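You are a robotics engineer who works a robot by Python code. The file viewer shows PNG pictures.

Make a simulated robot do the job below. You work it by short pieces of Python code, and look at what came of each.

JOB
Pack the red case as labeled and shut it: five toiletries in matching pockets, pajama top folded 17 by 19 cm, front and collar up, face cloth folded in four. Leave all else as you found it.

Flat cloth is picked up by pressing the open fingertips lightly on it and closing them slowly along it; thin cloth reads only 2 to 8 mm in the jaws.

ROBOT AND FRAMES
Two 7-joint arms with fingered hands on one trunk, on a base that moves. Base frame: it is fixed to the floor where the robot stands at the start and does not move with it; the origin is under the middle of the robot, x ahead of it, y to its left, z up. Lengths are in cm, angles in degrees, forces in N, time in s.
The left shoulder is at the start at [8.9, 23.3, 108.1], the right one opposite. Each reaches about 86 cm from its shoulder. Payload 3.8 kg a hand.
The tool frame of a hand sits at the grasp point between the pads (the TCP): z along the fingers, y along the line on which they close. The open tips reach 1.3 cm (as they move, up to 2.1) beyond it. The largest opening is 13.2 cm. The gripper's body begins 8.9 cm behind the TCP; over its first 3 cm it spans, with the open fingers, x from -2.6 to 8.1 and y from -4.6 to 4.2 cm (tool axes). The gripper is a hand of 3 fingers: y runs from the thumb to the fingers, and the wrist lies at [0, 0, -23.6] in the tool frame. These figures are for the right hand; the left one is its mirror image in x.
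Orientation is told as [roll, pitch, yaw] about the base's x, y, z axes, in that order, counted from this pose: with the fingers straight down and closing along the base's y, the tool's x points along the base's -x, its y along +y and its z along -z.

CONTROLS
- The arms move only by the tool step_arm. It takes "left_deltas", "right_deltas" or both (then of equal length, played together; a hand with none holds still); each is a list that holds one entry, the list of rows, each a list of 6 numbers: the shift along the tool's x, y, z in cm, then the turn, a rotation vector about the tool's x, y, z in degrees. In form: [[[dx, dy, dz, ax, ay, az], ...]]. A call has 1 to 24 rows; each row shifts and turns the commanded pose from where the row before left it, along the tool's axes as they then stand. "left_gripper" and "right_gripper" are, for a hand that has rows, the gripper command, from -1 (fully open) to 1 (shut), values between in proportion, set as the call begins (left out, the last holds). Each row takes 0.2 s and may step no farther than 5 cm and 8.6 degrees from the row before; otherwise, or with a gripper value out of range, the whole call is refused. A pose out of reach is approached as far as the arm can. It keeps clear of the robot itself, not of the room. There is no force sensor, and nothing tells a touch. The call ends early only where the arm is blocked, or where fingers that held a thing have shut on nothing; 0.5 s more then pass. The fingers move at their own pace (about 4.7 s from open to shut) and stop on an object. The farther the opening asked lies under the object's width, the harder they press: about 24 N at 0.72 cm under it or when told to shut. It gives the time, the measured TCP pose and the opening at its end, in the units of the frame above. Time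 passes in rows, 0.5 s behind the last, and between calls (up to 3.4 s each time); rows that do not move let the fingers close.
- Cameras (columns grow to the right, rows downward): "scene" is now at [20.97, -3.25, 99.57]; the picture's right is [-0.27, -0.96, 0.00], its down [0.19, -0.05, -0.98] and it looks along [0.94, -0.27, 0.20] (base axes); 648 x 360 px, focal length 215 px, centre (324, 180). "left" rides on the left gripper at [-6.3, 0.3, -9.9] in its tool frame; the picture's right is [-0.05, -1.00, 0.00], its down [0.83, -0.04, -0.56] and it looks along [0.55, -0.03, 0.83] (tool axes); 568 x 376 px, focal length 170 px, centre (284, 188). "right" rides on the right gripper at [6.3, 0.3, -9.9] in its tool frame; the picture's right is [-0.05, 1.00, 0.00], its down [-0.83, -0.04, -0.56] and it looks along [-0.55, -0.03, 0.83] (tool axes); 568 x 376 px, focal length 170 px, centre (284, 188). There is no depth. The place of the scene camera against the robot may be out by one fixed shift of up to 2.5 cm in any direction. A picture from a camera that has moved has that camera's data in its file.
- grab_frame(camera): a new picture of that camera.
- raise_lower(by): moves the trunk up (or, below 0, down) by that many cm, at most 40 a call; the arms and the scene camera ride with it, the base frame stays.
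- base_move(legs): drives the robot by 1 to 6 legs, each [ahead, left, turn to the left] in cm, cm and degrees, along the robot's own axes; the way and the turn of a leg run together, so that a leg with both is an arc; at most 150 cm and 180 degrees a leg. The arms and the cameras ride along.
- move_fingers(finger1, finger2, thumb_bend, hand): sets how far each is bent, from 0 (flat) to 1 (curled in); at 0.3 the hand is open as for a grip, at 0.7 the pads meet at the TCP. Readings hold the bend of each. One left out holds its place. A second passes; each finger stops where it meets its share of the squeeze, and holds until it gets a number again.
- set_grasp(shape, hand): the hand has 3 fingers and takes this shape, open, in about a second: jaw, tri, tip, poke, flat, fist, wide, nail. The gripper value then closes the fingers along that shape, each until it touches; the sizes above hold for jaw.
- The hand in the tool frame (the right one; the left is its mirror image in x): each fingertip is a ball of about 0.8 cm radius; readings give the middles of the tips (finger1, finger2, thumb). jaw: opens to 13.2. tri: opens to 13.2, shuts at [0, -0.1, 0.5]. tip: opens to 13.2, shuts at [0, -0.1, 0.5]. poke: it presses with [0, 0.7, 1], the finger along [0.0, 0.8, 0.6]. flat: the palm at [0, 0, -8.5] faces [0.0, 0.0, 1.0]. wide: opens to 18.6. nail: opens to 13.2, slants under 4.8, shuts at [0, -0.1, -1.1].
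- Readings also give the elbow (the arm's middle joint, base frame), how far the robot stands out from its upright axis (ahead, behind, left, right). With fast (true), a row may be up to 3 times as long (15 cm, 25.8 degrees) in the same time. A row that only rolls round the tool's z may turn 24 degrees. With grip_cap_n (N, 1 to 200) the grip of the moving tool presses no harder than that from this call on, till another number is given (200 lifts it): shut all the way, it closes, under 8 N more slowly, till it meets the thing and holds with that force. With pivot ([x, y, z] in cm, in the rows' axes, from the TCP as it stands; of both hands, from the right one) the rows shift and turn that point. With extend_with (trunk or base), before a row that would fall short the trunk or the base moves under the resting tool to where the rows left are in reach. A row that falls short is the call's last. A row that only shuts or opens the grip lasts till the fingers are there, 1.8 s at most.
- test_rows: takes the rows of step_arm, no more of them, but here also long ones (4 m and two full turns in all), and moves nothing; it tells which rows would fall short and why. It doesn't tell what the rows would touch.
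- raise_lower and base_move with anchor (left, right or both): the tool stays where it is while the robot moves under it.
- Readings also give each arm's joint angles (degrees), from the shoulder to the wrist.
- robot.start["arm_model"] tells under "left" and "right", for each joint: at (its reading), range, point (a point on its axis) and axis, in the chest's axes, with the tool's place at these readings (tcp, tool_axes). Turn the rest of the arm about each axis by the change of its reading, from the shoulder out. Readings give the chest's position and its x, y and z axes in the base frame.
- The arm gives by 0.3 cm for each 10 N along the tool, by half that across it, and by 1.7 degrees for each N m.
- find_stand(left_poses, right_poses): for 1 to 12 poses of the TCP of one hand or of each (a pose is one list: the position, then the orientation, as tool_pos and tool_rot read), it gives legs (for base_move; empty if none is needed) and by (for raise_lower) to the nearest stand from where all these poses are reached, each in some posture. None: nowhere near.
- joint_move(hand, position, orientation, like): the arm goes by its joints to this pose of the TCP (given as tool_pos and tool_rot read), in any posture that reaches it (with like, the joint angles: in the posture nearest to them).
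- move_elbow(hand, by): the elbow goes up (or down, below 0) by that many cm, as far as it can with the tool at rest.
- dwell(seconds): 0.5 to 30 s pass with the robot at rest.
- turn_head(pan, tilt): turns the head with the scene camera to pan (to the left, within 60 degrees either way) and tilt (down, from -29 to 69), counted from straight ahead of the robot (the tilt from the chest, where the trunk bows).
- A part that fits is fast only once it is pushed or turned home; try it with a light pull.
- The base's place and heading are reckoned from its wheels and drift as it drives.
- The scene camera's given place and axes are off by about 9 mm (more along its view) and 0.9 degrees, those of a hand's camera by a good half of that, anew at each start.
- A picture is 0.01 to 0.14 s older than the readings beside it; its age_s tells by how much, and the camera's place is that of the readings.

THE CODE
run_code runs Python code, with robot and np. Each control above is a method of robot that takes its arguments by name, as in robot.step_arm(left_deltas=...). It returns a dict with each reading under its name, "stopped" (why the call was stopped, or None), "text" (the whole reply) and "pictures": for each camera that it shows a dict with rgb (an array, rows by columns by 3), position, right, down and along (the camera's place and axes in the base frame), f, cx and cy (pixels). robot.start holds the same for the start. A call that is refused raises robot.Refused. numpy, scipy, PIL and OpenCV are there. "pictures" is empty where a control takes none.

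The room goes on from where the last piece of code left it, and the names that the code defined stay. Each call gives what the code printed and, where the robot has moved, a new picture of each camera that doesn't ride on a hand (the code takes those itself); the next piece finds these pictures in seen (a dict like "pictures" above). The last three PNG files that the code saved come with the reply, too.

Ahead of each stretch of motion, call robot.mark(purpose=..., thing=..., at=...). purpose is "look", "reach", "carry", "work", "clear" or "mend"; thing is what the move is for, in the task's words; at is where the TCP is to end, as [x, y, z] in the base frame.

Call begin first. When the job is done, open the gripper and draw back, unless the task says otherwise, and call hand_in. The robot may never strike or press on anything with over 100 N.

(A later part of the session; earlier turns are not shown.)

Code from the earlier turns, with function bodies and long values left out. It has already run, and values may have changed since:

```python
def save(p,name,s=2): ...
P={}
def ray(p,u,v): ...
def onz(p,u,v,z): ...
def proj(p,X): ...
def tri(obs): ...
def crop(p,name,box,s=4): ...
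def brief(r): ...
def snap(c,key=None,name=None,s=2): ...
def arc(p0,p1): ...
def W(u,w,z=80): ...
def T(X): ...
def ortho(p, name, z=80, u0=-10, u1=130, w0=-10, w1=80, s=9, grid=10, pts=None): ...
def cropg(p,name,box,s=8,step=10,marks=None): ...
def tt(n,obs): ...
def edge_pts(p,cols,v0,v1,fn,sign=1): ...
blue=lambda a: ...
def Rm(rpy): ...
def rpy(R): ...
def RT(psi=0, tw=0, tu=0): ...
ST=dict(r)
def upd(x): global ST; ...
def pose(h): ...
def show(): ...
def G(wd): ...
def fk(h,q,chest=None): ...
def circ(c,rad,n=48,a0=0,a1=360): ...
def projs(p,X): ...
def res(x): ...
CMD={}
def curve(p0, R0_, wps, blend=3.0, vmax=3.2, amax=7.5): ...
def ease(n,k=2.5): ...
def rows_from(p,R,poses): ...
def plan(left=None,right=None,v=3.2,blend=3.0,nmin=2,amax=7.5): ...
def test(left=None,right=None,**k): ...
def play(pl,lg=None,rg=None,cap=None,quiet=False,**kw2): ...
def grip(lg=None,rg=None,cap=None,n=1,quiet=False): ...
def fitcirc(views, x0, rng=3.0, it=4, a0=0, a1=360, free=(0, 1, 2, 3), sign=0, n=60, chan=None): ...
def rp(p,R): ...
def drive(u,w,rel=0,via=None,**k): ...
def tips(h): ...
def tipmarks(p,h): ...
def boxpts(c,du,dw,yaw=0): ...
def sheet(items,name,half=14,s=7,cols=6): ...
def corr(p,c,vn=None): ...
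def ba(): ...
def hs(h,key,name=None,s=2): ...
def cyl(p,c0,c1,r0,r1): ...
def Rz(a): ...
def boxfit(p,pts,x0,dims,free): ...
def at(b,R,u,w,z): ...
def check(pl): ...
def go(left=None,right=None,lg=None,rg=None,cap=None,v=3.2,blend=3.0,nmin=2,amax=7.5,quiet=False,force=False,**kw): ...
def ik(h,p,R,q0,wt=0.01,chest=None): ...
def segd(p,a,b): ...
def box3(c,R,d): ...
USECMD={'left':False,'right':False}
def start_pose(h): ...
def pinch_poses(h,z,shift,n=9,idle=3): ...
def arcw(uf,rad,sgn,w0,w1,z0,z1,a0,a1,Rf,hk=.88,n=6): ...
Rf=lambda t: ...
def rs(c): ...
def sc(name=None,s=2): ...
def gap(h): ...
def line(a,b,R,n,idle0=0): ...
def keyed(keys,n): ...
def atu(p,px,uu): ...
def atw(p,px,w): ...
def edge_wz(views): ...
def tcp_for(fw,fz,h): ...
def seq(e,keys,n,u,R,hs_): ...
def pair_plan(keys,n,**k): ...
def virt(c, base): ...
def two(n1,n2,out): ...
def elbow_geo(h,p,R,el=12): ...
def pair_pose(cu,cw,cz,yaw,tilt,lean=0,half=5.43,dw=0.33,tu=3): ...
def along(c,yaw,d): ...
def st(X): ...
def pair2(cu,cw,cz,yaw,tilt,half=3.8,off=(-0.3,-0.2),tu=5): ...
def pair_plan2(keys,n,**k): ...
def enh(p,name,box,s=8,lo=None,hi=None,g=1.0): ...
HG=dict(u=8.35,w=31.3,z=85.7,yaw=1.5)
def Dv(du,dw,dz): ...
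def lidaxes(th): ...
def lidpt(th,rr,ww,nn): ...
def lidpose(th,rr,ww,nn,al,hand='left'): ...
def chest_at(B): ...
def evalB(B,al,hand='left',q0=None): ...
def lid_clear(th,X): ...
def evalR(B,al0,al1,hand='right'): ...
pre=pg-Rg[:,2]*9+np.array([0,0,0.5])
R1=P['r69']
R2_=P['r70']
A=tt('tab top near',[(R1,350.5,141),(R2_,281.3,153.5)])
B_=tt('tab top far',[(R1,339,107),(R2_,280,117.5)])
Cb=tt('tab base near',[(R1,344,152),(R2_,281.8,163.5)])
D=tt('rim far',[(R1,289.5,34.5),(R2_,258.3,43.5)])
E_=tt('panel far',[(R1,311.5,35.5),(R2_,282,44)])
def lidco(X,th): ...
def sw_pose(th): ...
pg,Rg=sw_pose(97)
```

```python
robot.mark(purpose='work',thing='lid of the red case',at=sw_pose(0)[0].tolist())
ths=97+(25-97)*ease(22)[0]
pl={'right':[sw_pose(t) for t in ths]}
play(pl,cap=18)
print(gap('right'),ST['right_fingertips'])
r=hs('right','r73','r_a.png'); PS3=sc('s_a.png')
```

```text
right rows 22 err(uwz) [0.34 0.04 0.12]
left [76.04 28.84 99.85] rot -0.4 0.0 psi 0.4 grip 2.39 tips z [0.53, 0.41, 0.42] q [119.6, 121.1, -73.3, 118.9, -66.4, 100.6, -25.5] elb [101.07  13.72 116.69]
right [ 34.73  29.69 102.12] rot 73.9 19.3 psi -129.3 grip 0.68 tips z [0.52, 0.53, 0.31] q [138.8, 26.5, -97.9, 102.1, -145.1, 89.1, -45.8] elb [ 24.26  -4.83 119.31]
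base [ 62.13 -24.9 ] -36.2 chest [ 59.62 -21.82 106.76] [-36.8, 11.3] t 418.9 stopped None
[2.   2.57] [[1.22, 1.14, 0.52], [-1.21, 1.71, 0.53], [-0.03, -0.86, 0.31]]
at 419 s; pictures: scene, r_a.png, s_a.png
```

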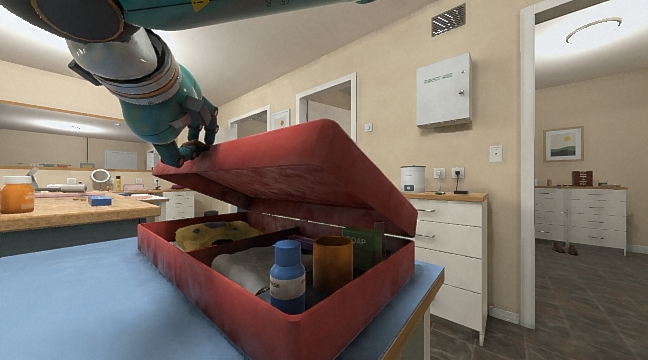

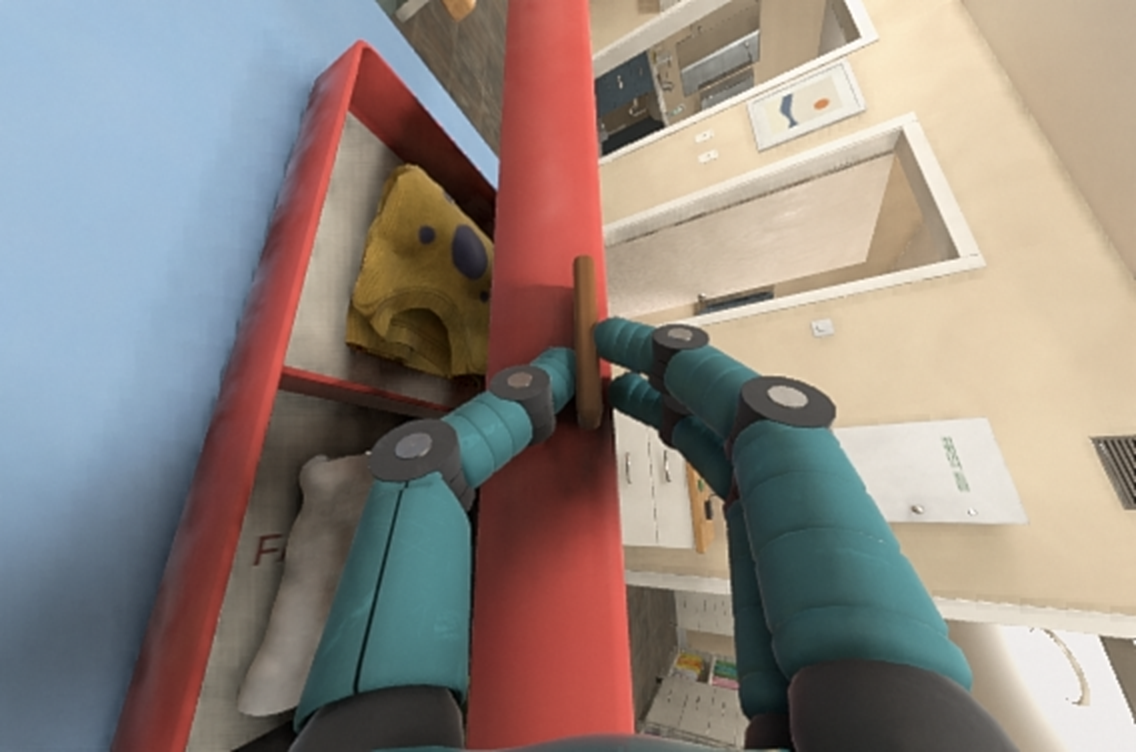

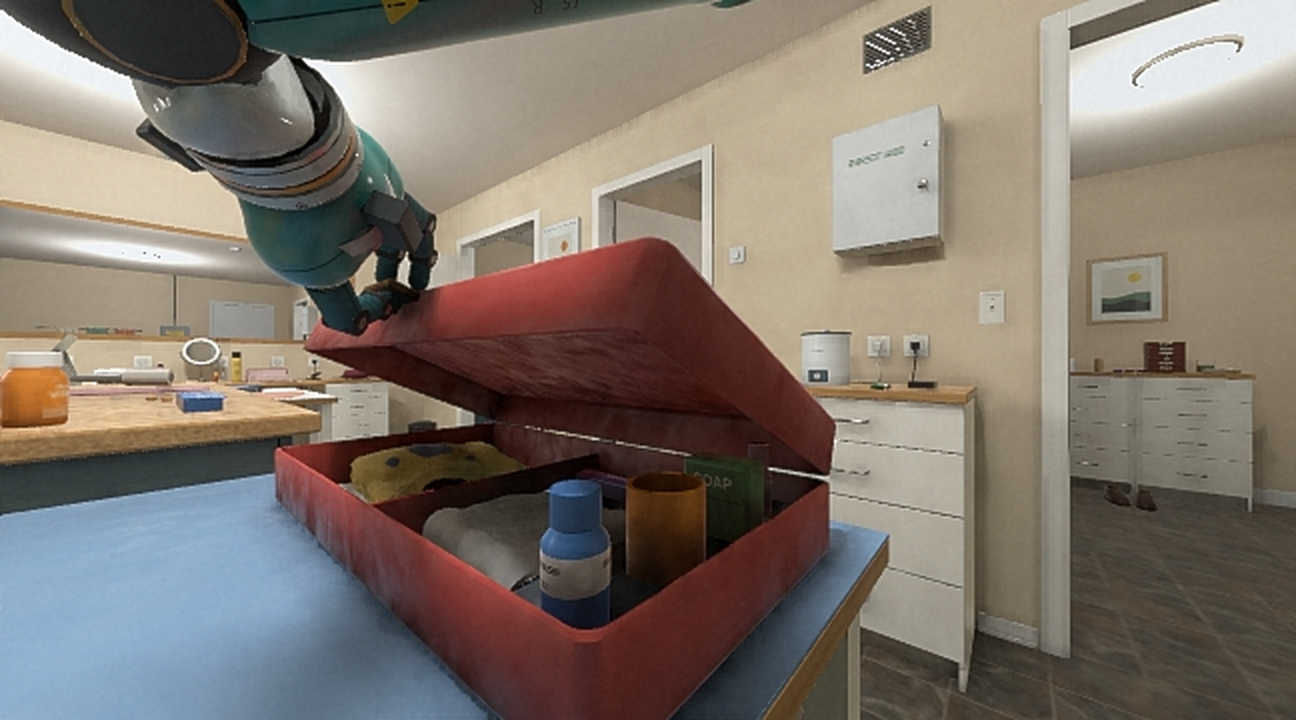

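```python
ths=25+(0.3-25)*ease(12)[0]
pl={'right':[]}
for t in ths:
    p,R=sw_pose(t); f=t/25; pl['right'].append((p+lidaxes(t)[0]*(0.2+0.15*f),R))
print(check(pl))
play(pl,cap=18)
print(gap('right'),ST['right_fingertips'])
r=hs('right','r74','r_a.png'); PS3=sc('s_a.png')
```

```text
(True, 'every row is in reach')
right rows 12 err(uwz) [-0.25  0.    0.54]
left [76.03 28.78 99.84] rot -0.4 0.0 psi 0.4 grip 2.39 tips z [0.53, 0.41, 0.42] q [119.7, 121.1, -73.2, 118.9, -66.3, 100.7, -25.5] elb [101.05  13.76 116.6 ]
right [38.89 29.4  90.15] rot 90.3 0.3 psi -130.7 grip 0.71 tips z [0.61, 0.49, 0.2] q [137.5, -2.8, -123.4, 85.0, -143.7, 98.8, -38.0] elb [ 37.86   0.24 112.3 ]
base [ 62.12 -24.9 ] -36.2 chest [ 59.58 -21.85 106.65] [-36.8, 11.3] t 421.6 stopped None
[2.03 2.43] [[1.18, 1.44, 0.61], [-1.19, 1.84, 0.49], [0.0, -0.59, 0.2]]
at 422 s; pictures: scene, r_a.png, s_a.png
```

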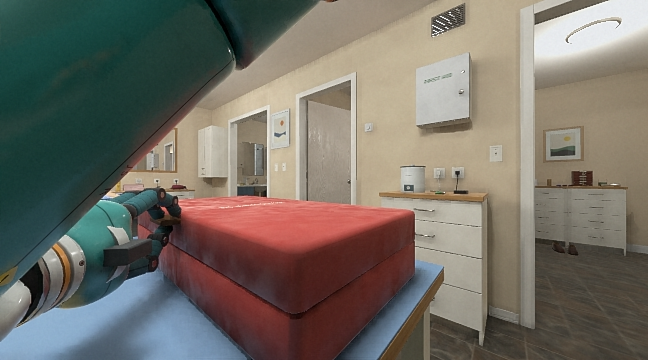

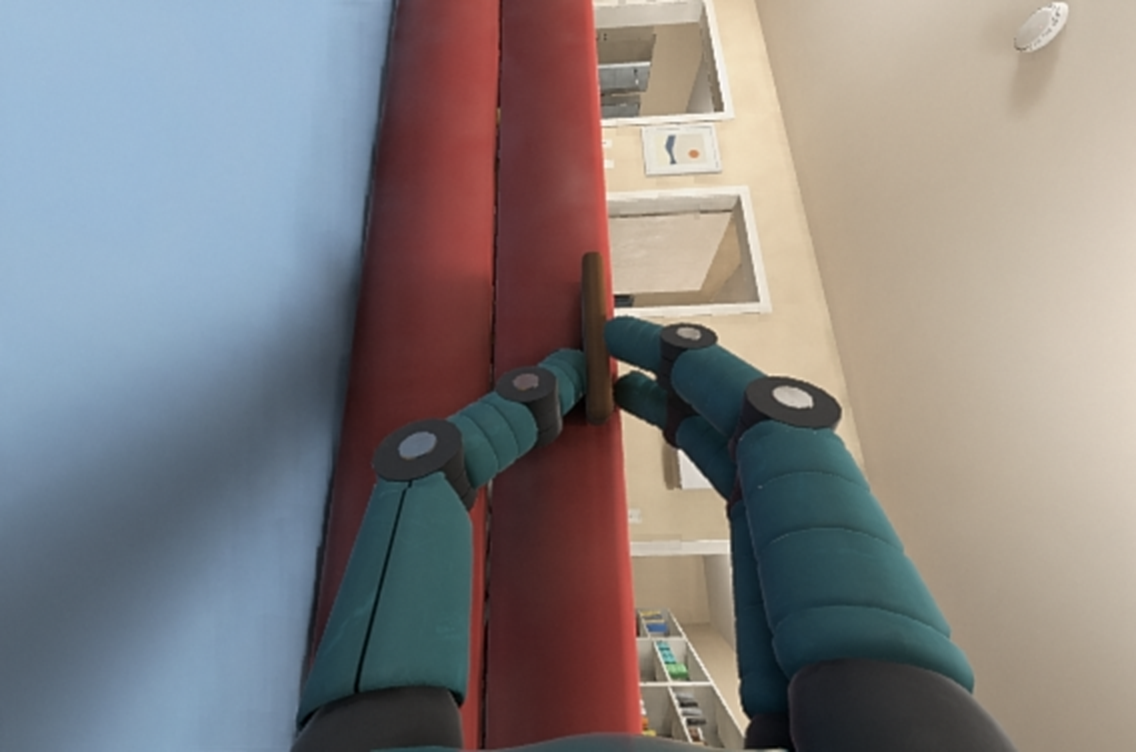

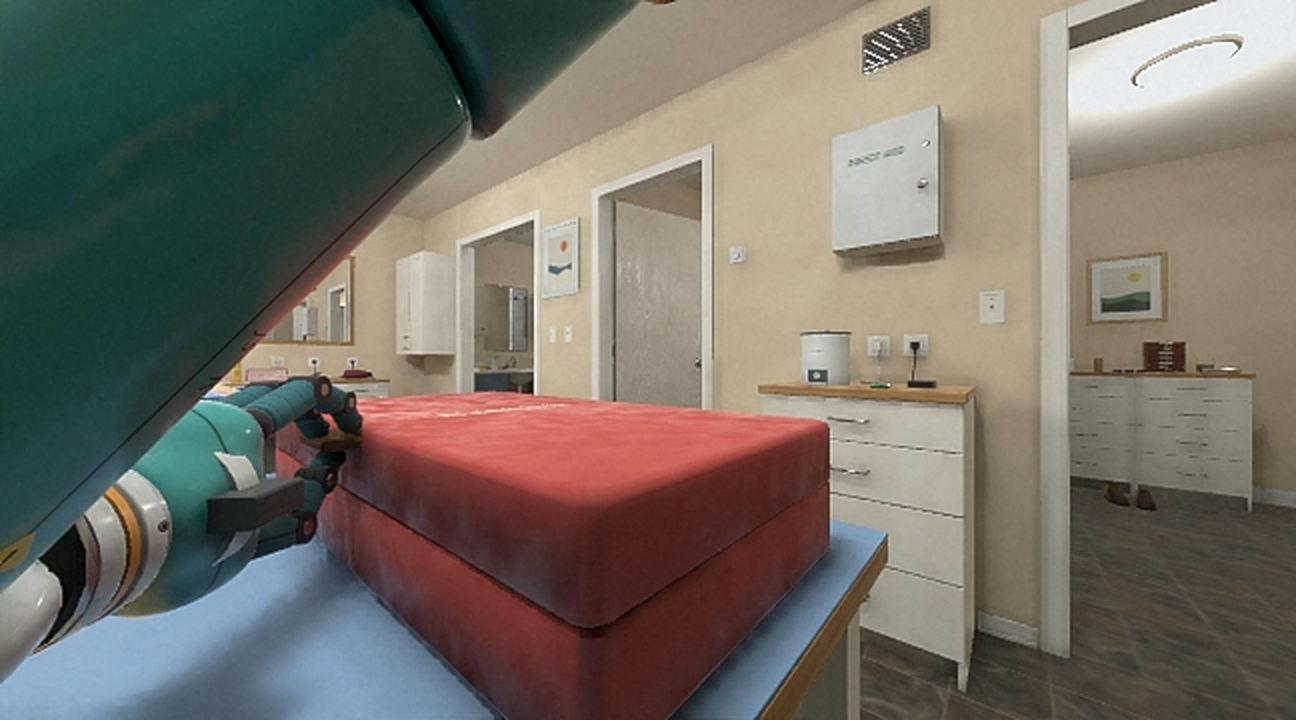

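```python
enh(PS3,'c1.png',(255,225,425,345),7,lo=0,hi=150)
enh(P['r74'],'c2.png',(200,0,330,200),5,lo=0,hi=170)
R_=P['r74']
print([T(onz(PS3,*px,85.6)) for px in [(294,319),(414,242)]])
for px in [(294,313),(294,319)]: print(atw(PS3,px,5.66))
print(R_['rgb'][100,240:256].tolist()); print(R_['rgb'][150,238:254].tolist())
```

```text
[array([34.6 ,  5.42, 85.6 ]), array([ 4.48,  6.2 , 85.6 ])]
[34.4   5.66 85.89]
[34.39  5.66 85.4 ]
[[169, 82, 75], [169, 82, 76], [168, 82, 75], [167, 80, 73], [167, 79, 72], [163, 77, 71], [138, 65, 60], [84, 32, 29], [60, 23, 23], [92, 58, 61], [89, 51, 56], [89, 48, 52], [90, 48, 52], [90, 46, 50], [92, 47, 51], [92, 47, 50]]
[[113, 56, 51], [112, 56, 51], [111, 56, 51], [108, 54, 48], [106, 52, 46], [106, 51, 45], [103, 49, 43], [97, 48, 43], [71, 33, 29], [62, 30, 28], [84, 48, 50], [84, 44, 48], [84, 43, 46], [85, 43, 47], [86, 44, 48], [88, 46, 49]]
at 422 s; pictures: c1.png, c2.png
```

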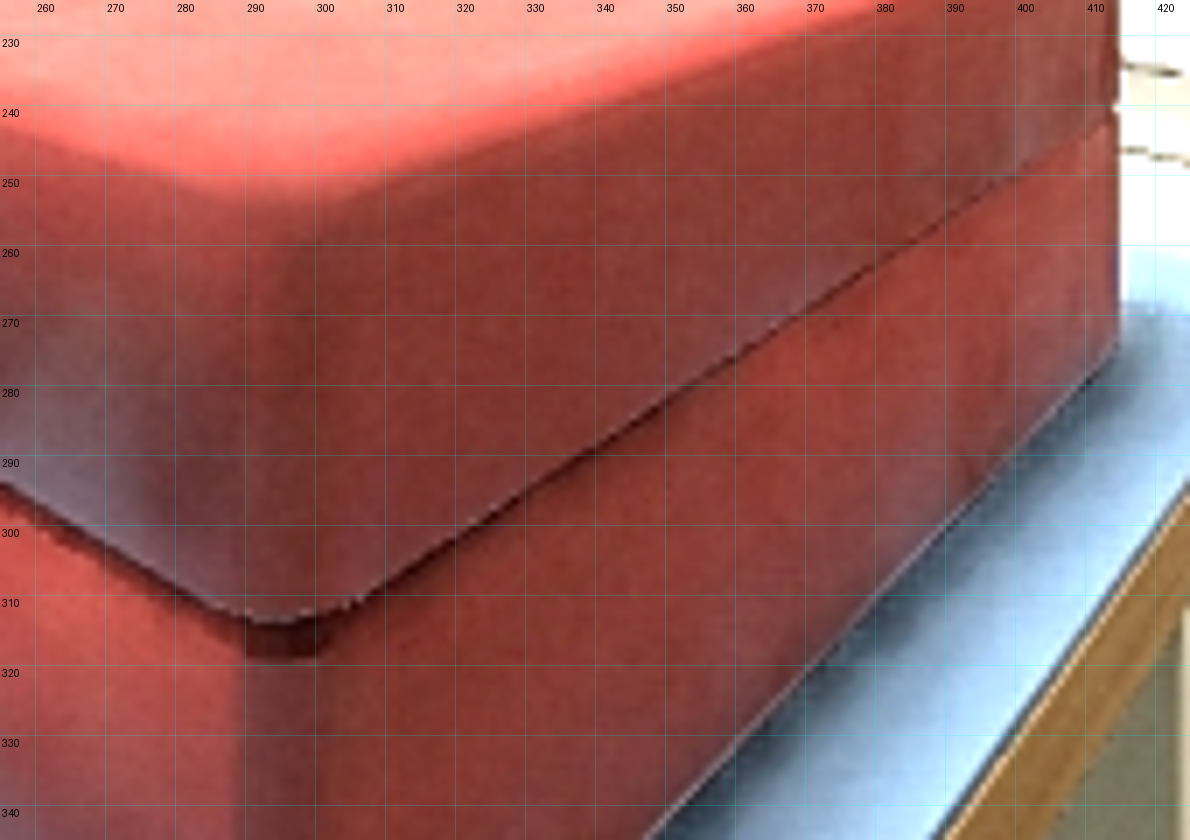

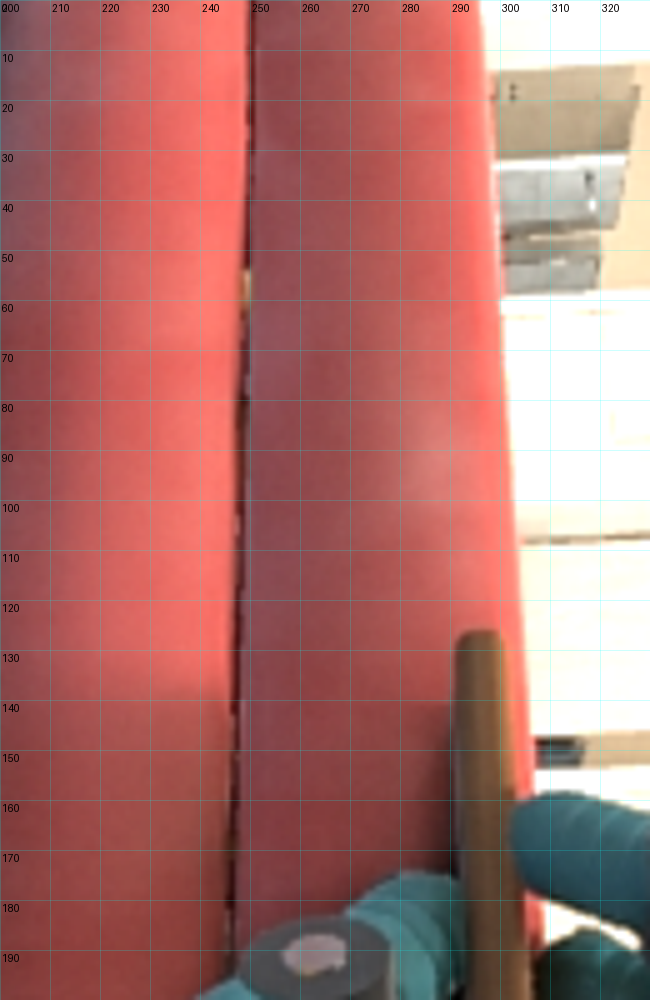

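```python
USECMD['right']=True
p0,R0_=CMD['right']; pm=pose('right')[0]
eu=lidaxes(0)[0]
robot.mark(purpose='clear',thing='lid of the red case',at=(pm+eu*14+np.array([0,0,16])).tolist())
play({'right':[(p0+(pm-p0)*f,R0_) for f in [0.1,0.4,0.8,1,1]]},rg=4.0,cap=200,quiet=True)
Rend=lidpose(45,0,0,0,42,'right')[1]
wr=[(pm+eu*5-R0_[:,2]*1.5+np.array([0,0,0.3]),R0_),(pm+eu*14+np.array([0,0,16]),Rend)]
print(check(plan(right=wr)))
go(right=wr,rg=13.2,lg=13.2,left=[pose('left')[:2]] if False else None) if False else go(right=wr,rg=9)
USECMD['right']=False
r=hs('right','r75','r_a.png'); PS4=sc('s_a.png')
```

```text
(True, 'every row is in reach')
right rows 11 err(uwz) [-0.44  0.11  0.01]
left [75.99 28.82 99.85] rot -0.4 0.0 psi 0.4 grip 2.39 tips z [0.53, 0.41, 0.42] q [119.6, 121.1, -73.4, 119.0, -66.4, 100.5, -25.5] elb [101.04  13.72 116.71]
right [ 52.45  29.15 106.16] rot 56.0 31.8 psi -141.0 grip 8.71 tips z [0.52, 0.48, 0.39] q [149.1, 6.1, -83.8, 81.4, -122.2, 92.1, -39.4] elb [ 37.16  -2.47 121.69]
base [ 62.13 -24.9 ] -36.2 chest [ 59.55 -21.83 106.75] [-36.8, 11.3] t 426.9 stopped None
at 427 s; pictures: scene, r_a.png, s_a.png
```

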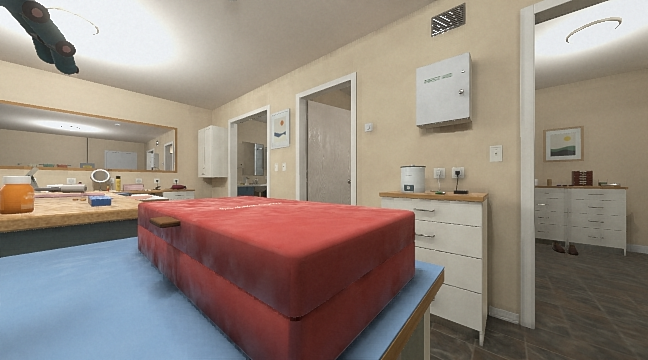

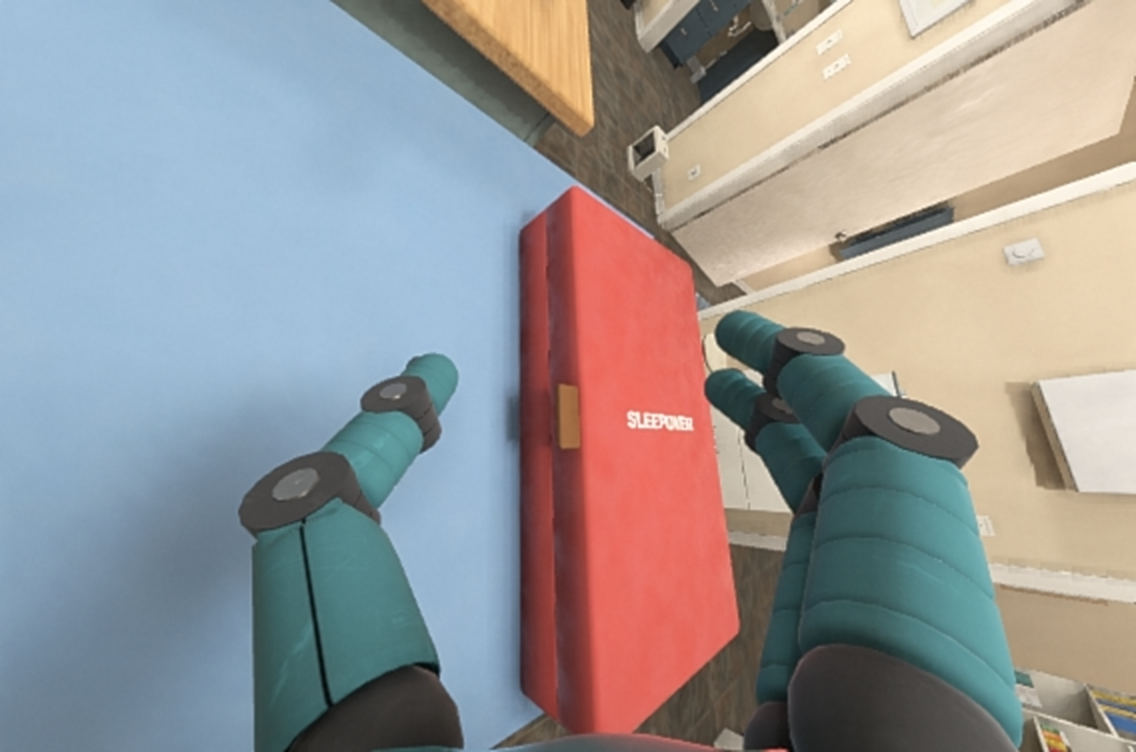

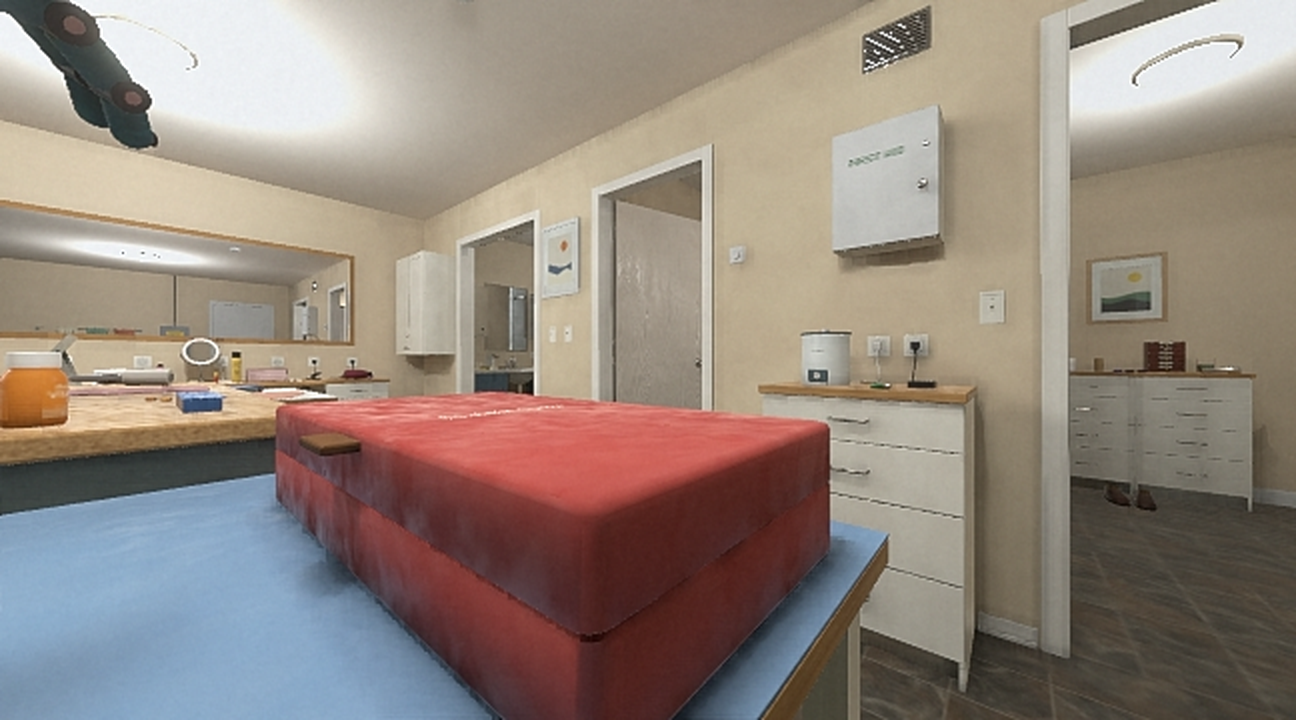

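```python
robot.mark(purpose='clear',thing='red case',at=pose('right')[0].tolist())
grip(lg=13.2,rg=13.2,n=12)
PS5=sc(); enh(PS5,'c1.png',(130,190,425,345),4,lo=0,hi=170)
print(ST['left_grip_width'],ST['right_grip_width'])
```

```text
left [76.   28.83 99.85] rot -0.4 0.0 psi 0.4 grip 13.14 tips z [0.47, 0.5, 0.37] q [119.6, 121.1, -73.4, 119.0, -66.4, 100.5, -25.5] elb [101.04  13.72 116.71]
right [ 52.43  29.14 106.14] rot 56.1 31.8 psi -141.0 grip 13.18 tips z [0.58, 0.42, 0.38] q [149.1, 6.1, -83.8, 81.5, -122.3, 92.2, -39.4] elb [ 37.16  -2.47 121.69]
base [ 62.13 -24.9 ] -36.2 chest [ 59.56 -21.83 106.75] [-36.8, 11.3] t 430.4 stopped None
13.14 13.18
at 430 s; pictures: scene, c1.png
```

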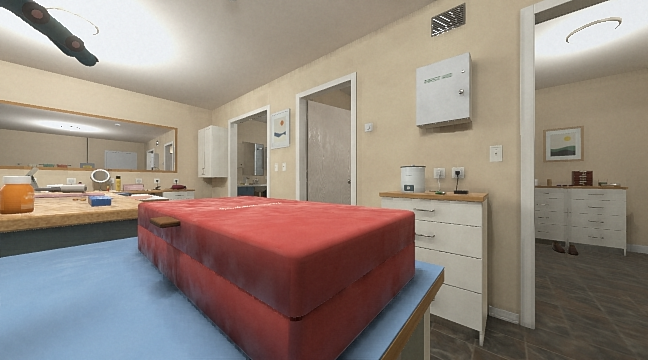

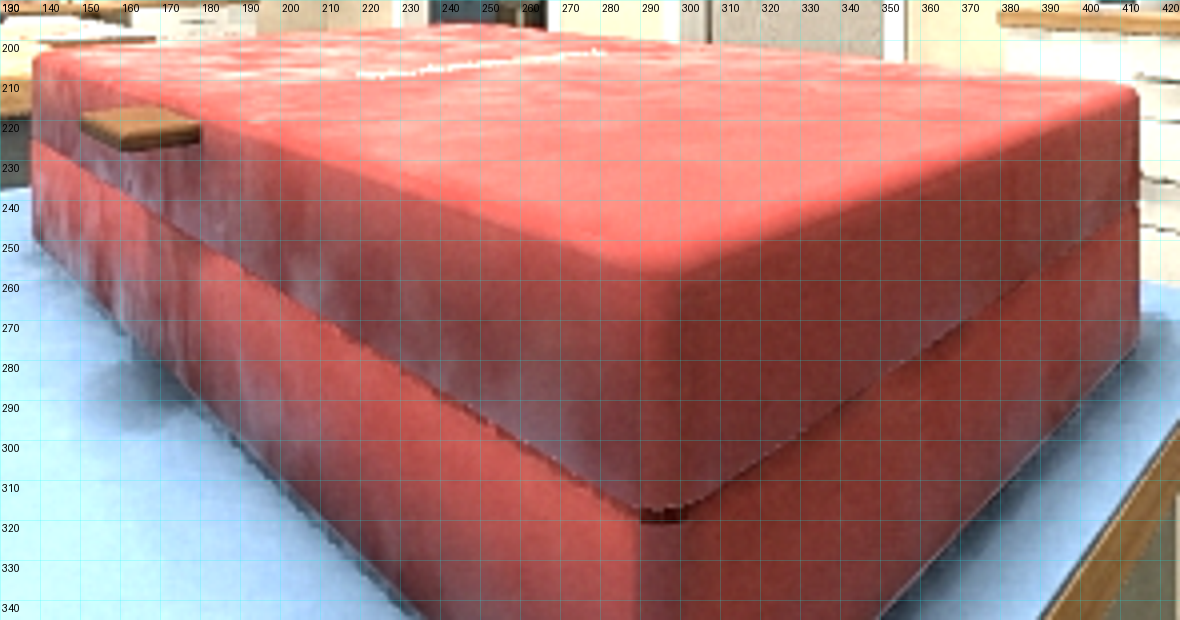

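Request:
hand_in()

```text
Handed in.
```

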